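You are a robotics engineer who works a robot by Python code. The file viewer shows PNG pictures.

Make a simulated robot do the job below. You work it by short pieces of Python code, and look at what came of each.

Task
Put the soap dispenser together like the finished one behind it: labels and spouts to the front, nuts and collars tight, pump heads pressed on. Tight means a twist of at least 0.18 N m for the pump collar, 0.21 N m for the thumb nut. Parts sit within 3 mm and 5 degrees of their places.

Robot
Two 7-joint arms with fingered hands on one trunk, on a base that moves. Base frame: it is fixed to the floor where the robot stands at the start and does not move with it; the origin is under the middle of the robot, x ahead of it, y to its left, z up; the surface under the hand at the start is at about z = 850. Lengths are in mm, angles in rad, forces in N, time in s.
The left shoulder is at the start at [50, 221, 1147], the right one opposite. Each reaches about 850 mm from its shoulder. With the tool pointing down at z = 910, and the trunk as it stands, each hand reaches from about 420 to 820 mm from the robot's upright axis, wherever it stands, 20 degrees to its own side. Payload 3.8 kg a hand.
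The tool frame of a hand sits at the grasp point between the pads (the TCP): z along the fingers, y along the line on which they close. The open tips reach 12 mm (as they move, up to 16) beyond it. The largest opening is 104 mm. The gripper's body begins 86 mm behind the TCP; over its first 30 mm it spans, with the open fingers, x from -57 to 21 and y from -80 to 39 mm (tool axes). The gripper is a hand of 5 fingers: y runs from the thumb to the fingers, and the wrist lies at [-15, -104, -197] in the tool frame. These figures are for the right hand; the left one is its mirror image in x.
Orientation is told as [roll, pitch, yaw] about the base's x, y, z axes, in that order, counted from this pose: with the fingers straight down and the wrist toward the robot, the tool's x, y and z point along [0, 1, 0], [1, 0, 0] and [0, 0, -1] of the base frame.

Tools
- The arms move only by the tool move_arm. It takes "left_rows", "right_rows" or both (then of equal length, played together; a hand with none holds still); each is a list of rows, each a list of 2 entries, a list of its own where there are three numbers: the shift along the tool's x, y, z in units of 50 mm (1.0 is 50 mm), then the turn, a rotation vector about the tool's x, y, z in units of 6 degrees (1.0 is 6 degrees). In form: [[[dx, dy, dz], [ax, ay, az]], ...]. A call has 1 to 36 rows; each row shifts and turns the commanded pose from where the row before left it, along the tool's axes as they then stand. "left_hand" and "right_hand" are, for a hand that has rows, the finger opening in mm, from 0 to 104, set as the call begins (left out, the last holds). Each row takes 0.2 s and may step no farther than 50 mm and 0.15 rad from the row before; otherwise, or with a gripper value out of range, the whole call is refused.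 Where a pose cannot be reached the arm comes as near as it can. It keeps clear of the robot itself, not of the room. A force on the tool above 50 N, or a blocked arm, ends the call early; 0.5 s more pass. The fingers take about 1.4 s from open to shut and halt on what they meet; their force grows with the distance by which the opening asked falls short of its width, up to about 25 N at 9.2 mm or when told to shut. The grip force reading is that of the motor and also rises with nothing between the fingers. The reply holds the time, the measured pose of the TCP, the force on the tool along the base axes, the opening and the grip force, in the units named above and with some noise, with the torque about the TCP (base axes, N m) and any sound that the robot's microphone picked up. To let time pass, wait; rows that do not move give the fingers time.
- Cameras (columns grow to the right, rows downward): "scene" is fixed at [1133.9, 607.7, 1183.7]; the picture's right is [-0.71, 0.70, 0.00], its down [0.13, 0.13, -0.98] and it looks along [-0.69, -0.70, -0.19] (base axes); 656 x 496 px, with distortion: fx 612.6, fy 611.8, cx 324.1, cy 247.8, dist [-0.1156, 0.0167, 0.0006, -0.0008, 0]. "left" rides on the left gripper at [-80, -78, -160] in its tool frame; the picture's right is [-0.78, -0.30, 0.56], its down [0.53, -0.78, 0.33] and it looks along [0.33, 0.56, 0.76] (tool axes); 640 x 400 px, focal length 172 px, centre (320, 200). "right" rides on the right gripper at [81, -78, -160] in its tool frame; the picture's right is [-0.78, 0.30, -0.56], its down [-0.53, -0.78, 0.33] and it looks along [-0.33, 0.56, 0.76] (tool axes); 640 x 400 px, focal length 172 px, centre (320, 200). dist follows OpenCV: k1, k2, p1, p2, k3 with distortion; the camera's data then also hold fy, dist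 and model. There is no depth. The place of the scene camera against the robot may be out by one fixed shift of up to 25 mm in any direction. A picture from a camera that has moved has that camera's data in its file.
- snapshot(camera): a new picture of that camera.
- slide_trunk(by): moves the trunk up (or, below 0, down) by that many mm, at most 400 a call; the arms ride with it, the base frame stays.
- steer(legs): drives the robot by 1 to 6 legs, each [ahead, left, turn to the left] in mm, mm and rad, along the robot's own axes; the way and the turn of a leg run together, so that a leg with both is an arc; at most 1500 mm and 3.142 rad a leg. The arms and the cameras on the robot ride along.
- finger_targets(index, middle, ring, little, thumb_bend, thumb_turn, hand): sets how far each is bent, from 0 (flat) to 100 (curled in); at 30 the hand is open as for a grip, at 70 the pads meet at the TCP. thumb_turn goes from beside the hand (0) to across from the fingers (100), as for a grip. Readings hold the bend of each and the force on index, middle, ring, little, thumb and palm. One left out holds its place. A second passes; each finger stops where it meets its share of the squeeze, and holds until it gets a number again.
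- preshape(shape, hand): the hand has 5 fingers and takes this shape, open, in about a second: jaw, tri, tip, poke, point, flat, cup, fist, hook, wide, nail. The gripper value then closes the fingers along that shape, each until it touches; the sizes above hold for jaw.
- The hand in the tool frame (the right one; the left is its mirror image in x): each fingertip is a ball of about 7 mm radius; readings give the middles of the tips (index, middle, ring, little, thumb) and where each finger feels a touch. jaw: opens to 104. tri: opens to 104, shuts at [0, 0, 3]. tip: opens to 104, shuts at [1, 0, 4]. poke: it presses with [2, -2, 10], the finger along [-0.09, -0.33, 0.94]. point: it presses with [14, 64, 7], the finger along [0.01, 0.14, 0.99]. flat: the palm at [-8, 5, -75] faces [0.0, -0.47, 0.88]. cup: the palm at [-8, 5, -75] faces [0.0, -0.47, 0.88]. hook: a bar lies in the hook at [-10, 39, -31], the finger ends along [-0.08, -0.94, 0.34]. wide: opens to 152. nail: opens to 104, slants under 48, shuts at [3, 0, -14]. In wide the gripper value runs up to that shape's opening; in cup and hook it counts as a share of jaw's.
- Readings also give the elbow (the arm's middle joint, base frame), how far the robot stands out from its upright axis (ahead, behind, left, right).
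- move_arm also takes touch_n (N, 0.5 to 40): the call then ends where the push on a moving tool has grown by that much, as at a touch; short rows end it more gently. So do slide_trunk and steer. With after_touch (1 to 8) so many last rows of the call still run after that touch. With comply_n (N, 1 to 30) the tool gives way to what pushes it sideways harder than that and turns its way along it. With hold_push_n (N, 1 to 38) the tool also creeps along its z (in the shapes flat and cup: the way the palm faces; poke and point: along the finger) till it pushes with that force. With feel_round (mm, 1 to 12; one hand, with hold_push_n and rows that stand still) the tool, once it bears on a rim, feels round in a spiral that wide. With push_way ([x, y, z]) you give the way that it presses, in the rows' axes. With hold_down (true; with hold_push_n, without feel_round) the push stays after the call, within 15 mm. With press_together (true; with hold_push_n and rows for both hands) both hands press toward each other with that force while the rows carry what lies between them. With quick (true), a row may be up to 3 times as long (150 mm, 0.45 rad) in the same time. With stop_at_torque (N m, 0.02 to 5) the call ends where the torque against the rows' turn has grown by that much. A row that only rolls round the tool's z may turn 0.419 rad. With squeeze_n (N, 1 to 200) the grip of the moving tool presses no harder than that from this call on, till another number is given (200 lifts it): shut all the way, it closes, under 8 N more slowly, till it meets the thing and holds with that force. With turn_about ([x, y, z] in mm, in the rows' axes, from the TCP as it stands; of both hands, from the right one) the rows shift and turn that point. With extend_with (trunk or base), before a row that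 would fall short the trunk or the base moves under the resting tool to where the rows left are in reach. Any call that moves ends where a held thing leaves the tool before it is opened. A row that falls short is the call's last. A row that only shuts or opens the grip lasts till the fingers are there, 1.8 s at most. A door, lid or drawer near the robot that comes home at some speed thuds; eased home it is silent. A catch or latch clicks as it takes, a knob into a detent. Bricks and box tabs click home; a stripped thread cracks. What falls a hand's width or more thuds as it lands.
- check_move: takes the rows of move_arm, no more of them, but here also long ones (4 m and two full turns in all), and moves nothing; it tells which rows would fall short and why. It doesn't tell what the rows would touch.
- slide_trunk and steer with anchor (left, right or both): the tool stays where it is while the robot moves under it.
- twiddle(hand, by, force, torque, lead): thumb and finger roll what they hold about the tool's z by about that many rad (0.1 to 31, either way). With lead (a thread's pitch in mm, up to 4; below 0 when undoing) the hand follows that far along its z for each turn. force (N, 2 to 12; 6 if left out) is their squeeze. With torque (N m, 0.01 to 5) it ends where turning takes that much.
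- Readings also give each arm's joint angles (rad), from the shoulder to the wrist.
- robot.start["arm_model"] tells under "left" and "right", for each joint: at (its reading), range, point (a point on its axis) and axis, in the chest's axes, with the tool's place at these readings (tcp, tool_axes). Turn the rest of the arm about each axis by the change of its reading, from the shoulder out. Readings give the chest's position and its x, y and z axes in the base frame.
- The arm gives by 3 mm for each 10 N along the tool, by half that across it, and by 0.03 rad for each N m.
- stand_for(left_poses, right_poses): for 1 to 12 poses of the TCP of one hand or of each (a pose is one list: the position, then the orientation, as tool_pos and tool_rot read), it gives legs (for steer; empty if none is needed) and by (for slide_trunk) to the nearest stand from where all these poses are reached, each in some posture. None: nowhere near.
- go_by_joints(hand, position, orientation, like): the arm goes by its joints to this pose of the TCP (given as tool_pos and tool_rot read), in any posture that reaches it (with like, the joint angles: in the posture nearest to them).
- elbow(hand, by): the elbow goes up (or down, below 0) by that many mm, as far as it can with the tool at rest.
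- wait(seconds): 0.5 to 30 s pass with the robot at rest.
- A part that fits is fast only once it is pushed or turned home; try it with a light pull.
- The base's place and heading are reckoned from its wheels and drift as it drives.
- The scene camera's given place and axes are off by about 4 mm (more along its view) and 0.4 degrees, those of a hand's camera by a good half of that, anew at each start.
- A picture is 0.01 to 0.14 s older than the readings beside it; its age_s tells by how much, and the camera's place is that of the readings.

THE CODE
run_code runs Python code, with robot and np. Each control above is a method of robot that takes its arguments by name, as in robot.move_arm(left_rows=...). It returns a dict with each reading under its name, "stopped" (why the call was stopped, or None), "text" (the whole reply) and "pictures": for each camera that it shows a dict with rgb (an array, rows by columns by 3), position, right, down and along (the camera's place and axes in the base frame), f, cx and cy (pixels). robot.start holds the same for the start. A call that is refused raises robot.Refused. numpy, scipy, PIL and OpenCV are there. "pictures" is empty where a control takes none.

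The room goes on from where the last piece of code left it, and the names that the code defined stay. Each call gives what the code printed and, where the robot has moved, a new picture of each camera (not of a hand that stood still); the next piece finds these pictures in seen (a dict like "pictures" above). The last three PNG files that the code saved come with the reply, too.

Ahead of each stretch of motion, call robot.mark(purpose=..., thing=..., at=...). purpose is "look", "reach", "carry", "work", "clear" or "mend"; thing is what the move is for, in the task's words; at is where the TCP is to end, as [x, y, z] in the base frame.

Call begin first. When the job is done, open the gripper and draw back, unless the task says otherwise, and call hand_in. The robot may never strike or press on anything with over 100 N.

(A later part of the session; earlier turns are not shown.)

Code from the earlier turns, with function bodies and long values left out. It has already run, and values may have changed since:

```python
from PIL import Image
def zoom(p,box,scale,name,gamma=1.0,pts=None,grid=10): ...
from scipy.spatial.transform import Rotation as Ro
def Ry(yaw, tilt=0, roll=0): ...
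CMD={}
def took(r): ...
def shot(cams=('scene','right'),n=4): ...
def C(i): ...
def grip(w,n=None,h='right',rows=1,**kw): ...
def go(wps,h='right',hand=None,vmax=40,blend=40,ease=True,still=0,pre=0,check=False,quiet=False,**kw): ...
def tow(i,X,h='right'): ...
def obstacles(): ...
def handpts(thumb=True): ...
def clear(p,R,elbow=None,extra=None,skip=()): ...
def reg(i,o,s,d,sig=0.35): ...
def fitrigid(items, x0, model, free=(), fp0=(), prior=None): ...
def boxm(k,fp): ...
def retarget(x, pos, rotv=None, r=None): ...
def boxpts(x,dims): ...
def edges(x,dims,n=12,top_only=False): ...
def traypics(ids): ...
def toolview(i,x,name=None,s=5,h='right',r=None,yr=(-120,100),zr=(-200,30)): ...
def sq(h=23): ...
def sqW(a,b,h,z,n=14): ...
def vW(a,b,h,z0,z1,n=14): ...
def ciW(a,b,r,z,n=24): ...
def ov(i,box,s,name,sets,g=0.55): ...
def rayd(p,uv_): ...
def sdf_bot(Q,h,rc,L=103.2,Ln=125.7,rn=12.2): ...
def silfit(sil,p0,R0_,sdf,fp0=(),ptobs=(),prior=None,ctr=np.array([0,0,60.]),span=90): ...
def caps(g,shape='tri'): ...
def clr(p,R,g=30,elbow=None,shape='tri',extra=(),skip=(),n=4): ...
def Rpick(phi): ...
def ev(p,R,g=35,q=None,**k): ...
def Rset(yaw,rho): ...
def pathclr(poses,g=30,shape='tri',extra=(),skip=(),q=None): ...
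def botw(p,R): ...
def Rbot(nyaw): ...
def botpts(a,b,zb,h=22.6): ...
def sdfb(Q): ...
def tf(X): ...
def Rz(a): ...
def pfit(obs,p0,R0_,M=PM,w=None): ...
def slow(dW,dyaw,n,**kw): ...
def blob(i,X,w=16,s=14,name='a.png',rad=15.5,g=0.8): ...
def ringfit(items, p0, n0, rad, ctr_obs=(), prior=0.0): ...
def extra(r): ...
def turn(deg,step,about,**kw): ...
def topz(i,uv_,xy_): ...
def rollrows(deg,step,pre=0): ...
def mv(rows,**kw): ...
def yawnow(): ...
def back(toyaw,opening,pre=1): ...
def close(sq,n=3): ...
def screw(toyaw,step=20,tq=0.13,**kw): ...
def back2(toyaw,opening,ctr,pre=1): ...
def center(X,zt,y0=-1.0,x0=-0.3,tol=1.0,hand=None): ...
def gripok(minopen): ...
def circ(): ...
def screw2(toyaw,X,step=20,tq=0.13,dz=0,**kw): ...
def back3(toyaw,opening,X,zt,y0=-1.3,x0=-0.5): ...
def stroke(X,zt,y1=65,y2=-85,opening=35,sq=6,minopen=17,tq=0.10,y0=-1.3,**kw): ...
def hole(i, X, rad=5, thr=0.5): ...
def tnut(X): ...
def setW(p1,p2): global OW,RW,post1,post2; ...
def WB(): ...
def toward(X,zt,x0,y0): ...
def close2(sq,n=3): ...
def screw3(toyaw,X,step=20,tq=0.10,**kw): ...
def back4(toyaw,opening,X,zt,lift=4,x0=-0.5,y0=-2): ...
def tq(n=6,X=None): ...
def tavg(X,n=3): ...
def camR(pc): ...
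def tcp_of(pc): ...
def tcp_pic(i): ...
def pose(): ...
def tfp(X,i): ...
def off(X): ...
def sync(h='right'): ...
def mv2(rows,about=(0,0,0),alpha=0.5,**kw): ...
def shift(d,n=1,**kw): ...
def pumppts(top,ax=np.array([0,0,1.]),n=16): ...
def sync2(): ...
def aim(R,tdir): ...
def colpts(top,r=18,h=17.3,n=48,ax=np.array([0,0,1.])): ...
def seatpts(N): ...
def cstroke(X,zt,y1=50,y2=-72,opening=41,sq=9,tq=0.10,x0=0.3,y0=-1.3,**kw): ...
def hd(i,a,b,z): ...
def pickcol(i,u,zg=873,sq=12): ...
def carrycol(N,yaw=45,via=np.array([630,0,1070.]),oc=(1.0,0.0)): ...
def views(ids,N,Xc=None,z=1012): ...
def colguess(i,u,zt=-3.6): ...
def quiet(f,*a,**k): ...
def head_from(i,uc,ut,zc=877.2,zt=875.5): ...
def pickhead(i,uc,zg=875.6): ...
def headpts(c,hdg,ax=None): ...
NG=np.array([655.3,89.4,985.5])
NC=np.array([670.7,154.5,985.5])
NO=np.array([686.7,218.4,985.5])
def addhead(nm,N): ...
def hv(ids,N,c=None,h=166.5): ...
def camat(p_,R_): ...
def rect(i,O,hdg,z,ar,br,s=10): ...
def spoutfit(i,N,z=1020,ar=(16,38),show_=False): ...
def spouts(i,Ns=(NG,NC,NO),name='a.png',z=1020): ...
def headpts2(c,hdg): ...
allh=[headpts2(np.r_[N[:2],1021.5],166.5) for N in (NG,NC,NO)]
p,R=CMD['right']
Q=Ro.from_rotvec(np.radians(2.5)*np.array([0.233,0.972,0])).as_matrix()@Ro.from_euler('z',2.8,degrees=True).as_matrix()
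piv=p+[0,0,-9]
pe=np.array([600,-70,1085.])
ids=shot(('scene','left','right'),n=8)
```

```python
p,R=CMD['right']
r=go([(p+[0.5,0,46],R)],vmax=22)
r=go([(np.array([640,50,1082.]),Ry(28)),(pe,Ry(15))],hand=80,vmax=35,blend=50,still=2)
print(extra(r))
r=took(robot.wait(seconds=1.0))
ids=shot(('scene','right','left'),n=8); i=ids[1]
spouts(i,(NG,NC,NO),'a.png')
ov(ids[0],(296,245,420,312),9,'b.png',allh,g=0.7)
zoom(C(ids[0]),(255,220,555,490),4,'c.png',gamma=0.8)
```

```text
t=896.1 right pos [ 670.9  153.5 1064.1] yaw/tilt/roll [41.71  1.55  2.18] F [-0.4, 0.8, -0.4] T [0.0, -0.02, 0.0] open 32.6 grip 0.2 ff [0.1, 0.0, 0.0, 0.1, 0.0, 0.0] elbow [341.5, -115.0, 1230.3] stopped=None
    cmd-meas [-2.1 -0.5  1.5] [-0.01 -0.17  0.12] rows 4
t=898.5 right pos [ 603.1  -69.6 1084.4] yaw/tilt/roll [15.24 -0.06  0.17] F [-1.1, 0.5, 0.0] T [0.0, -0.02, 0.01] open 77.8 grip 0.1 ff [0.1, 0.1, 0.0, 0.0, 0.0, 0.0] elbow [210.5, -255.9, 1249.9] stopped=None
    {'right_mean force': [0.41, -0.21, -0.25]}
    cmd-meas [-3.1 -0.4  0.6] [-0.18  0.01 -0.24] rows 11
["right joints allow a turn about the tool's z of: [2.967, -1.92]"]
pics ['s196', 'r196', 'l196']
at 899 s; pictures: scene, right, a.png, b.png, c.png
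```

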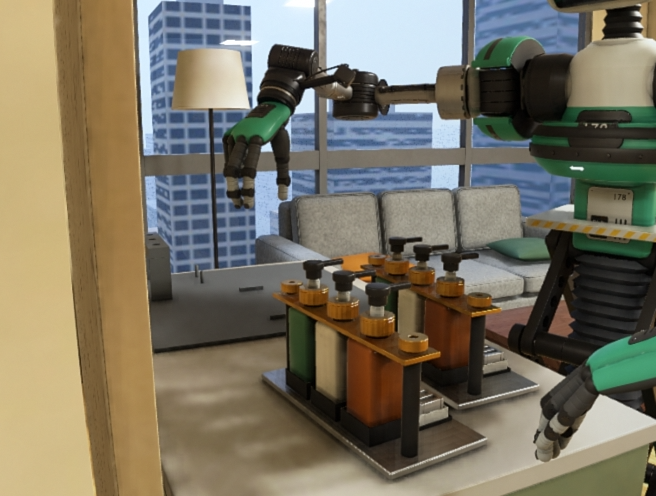

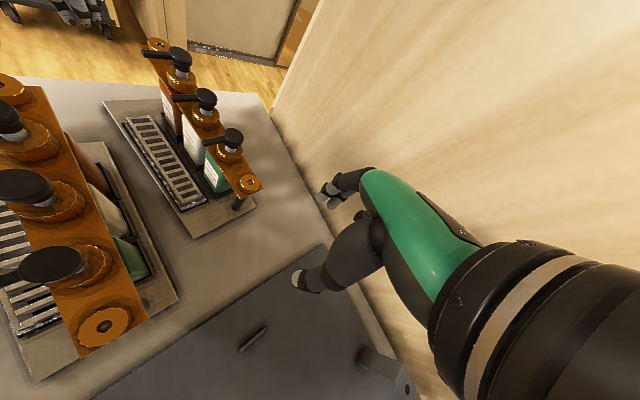

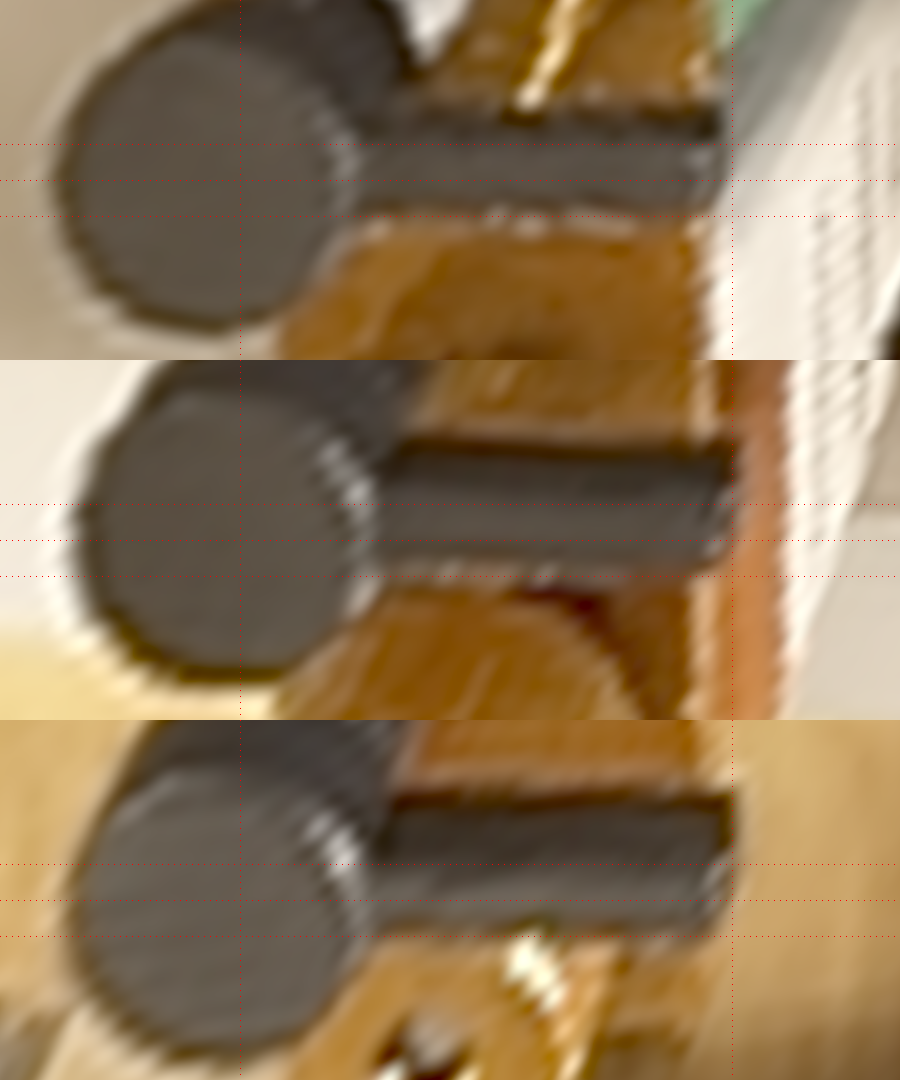

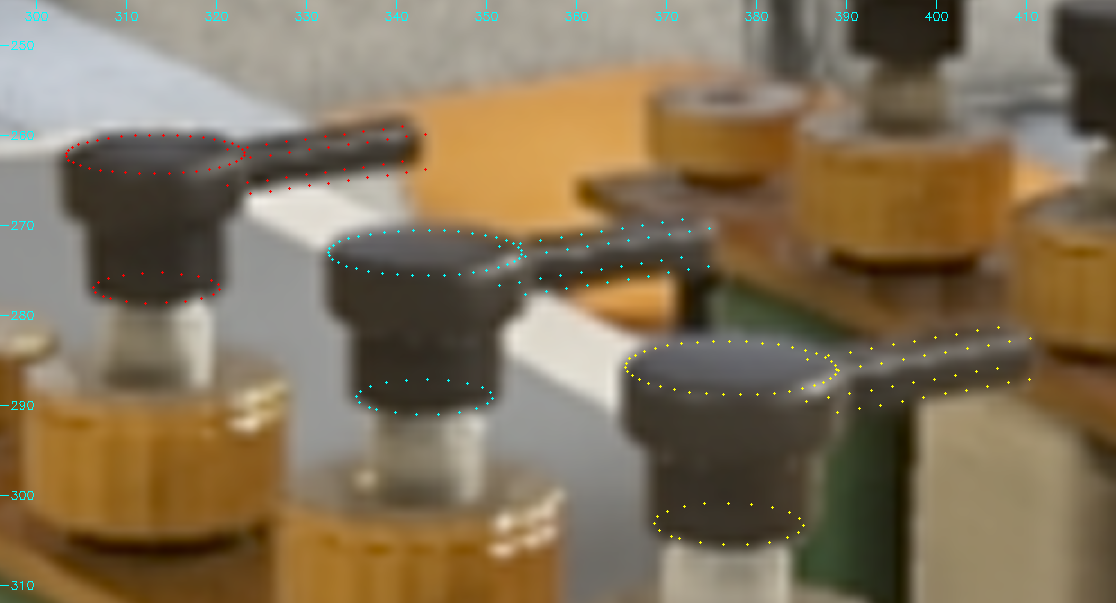

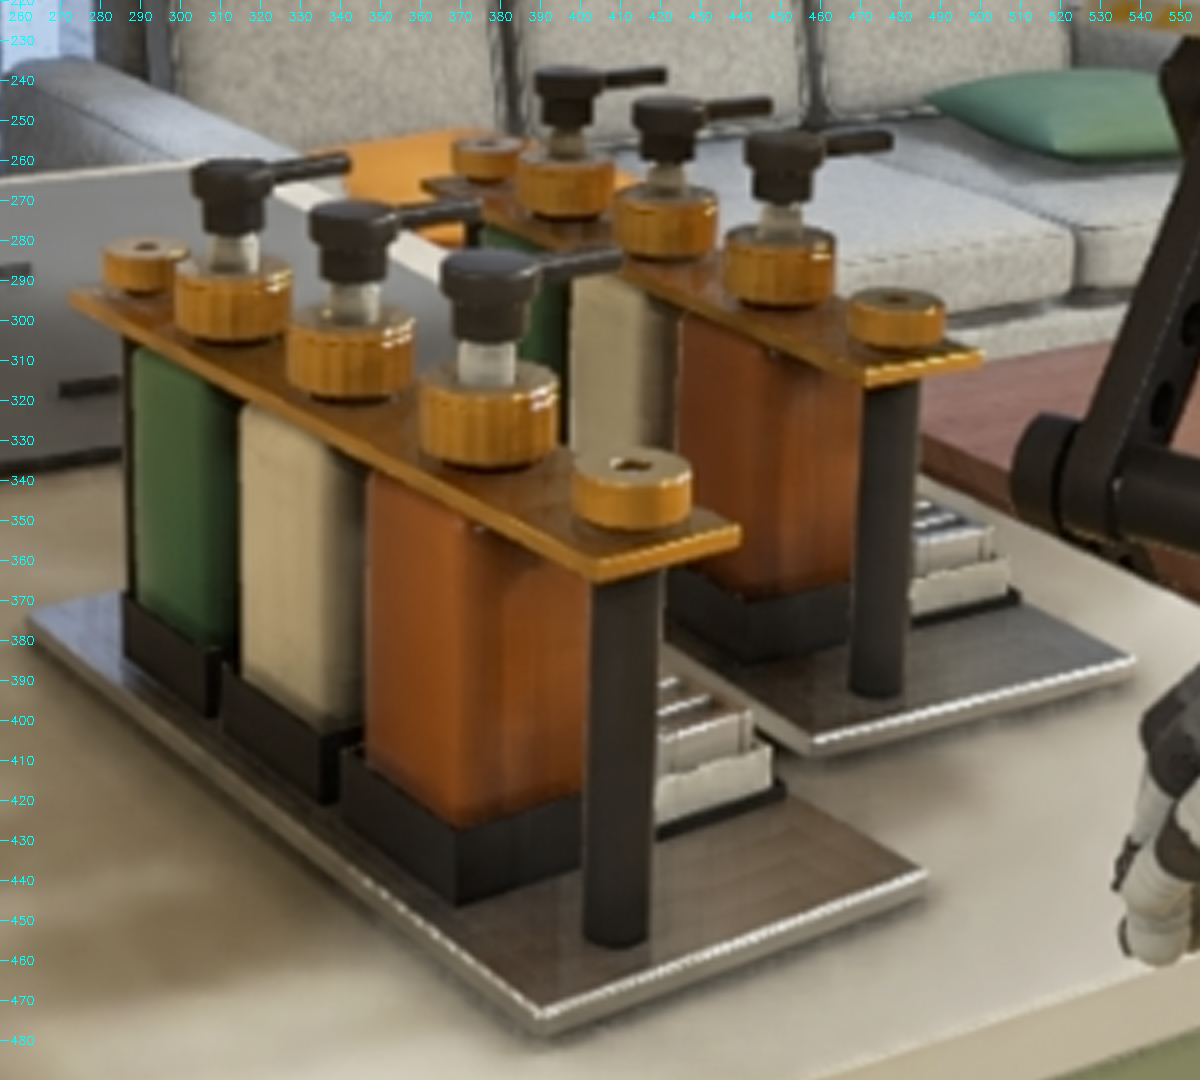

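```python
tiles=[]
for i_,z in (('r191',935),('r195',935),('r183',935)):
    out,a,b=rect(i_,NC,166.5,z,(-10,110),(-130,130),4)
    o=(255*(np.clip(out,0,255)/255)**0.9).astype(np.uint8).copy()
    for aa in range(10,110,10): o[::8,int((aa+10)*4)]=(255,0,0)
    tiles.append(np.ascontiguousarray(o.transpose(1,0,2)))
Image.fromarray(np.vstack(tiles)).save('a.png')
Image.fromarray(np.asarray(C('l196')['rgb']).astype(np.uint8)).resize((1280,800),Image.BICUBIC).save('b.png')
```

```text
at 899 s; pictures: a.png, b.png
```

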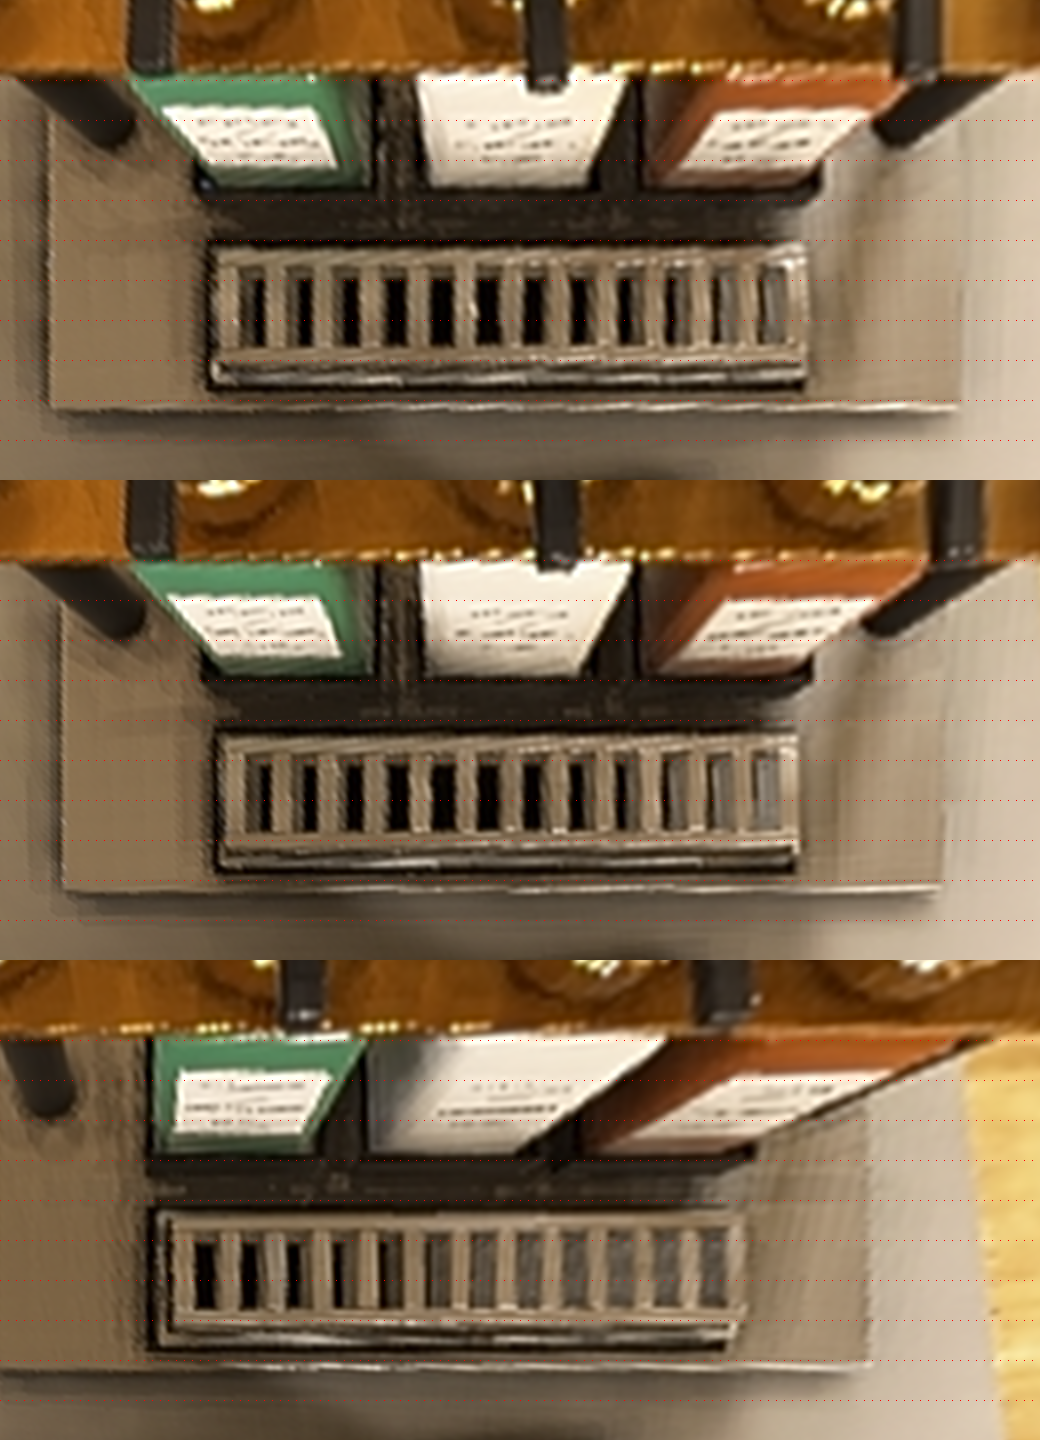

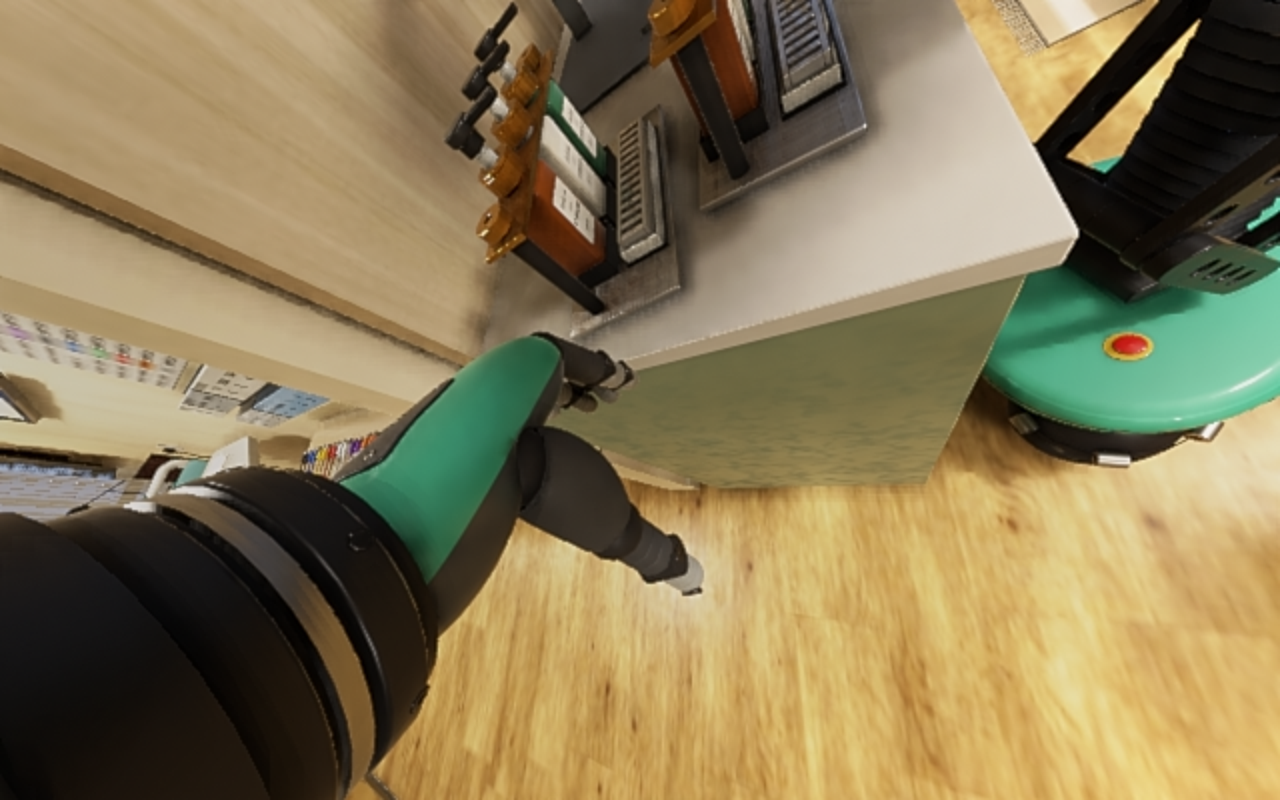

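Request:
hand_in()

```text
Handed in.
```

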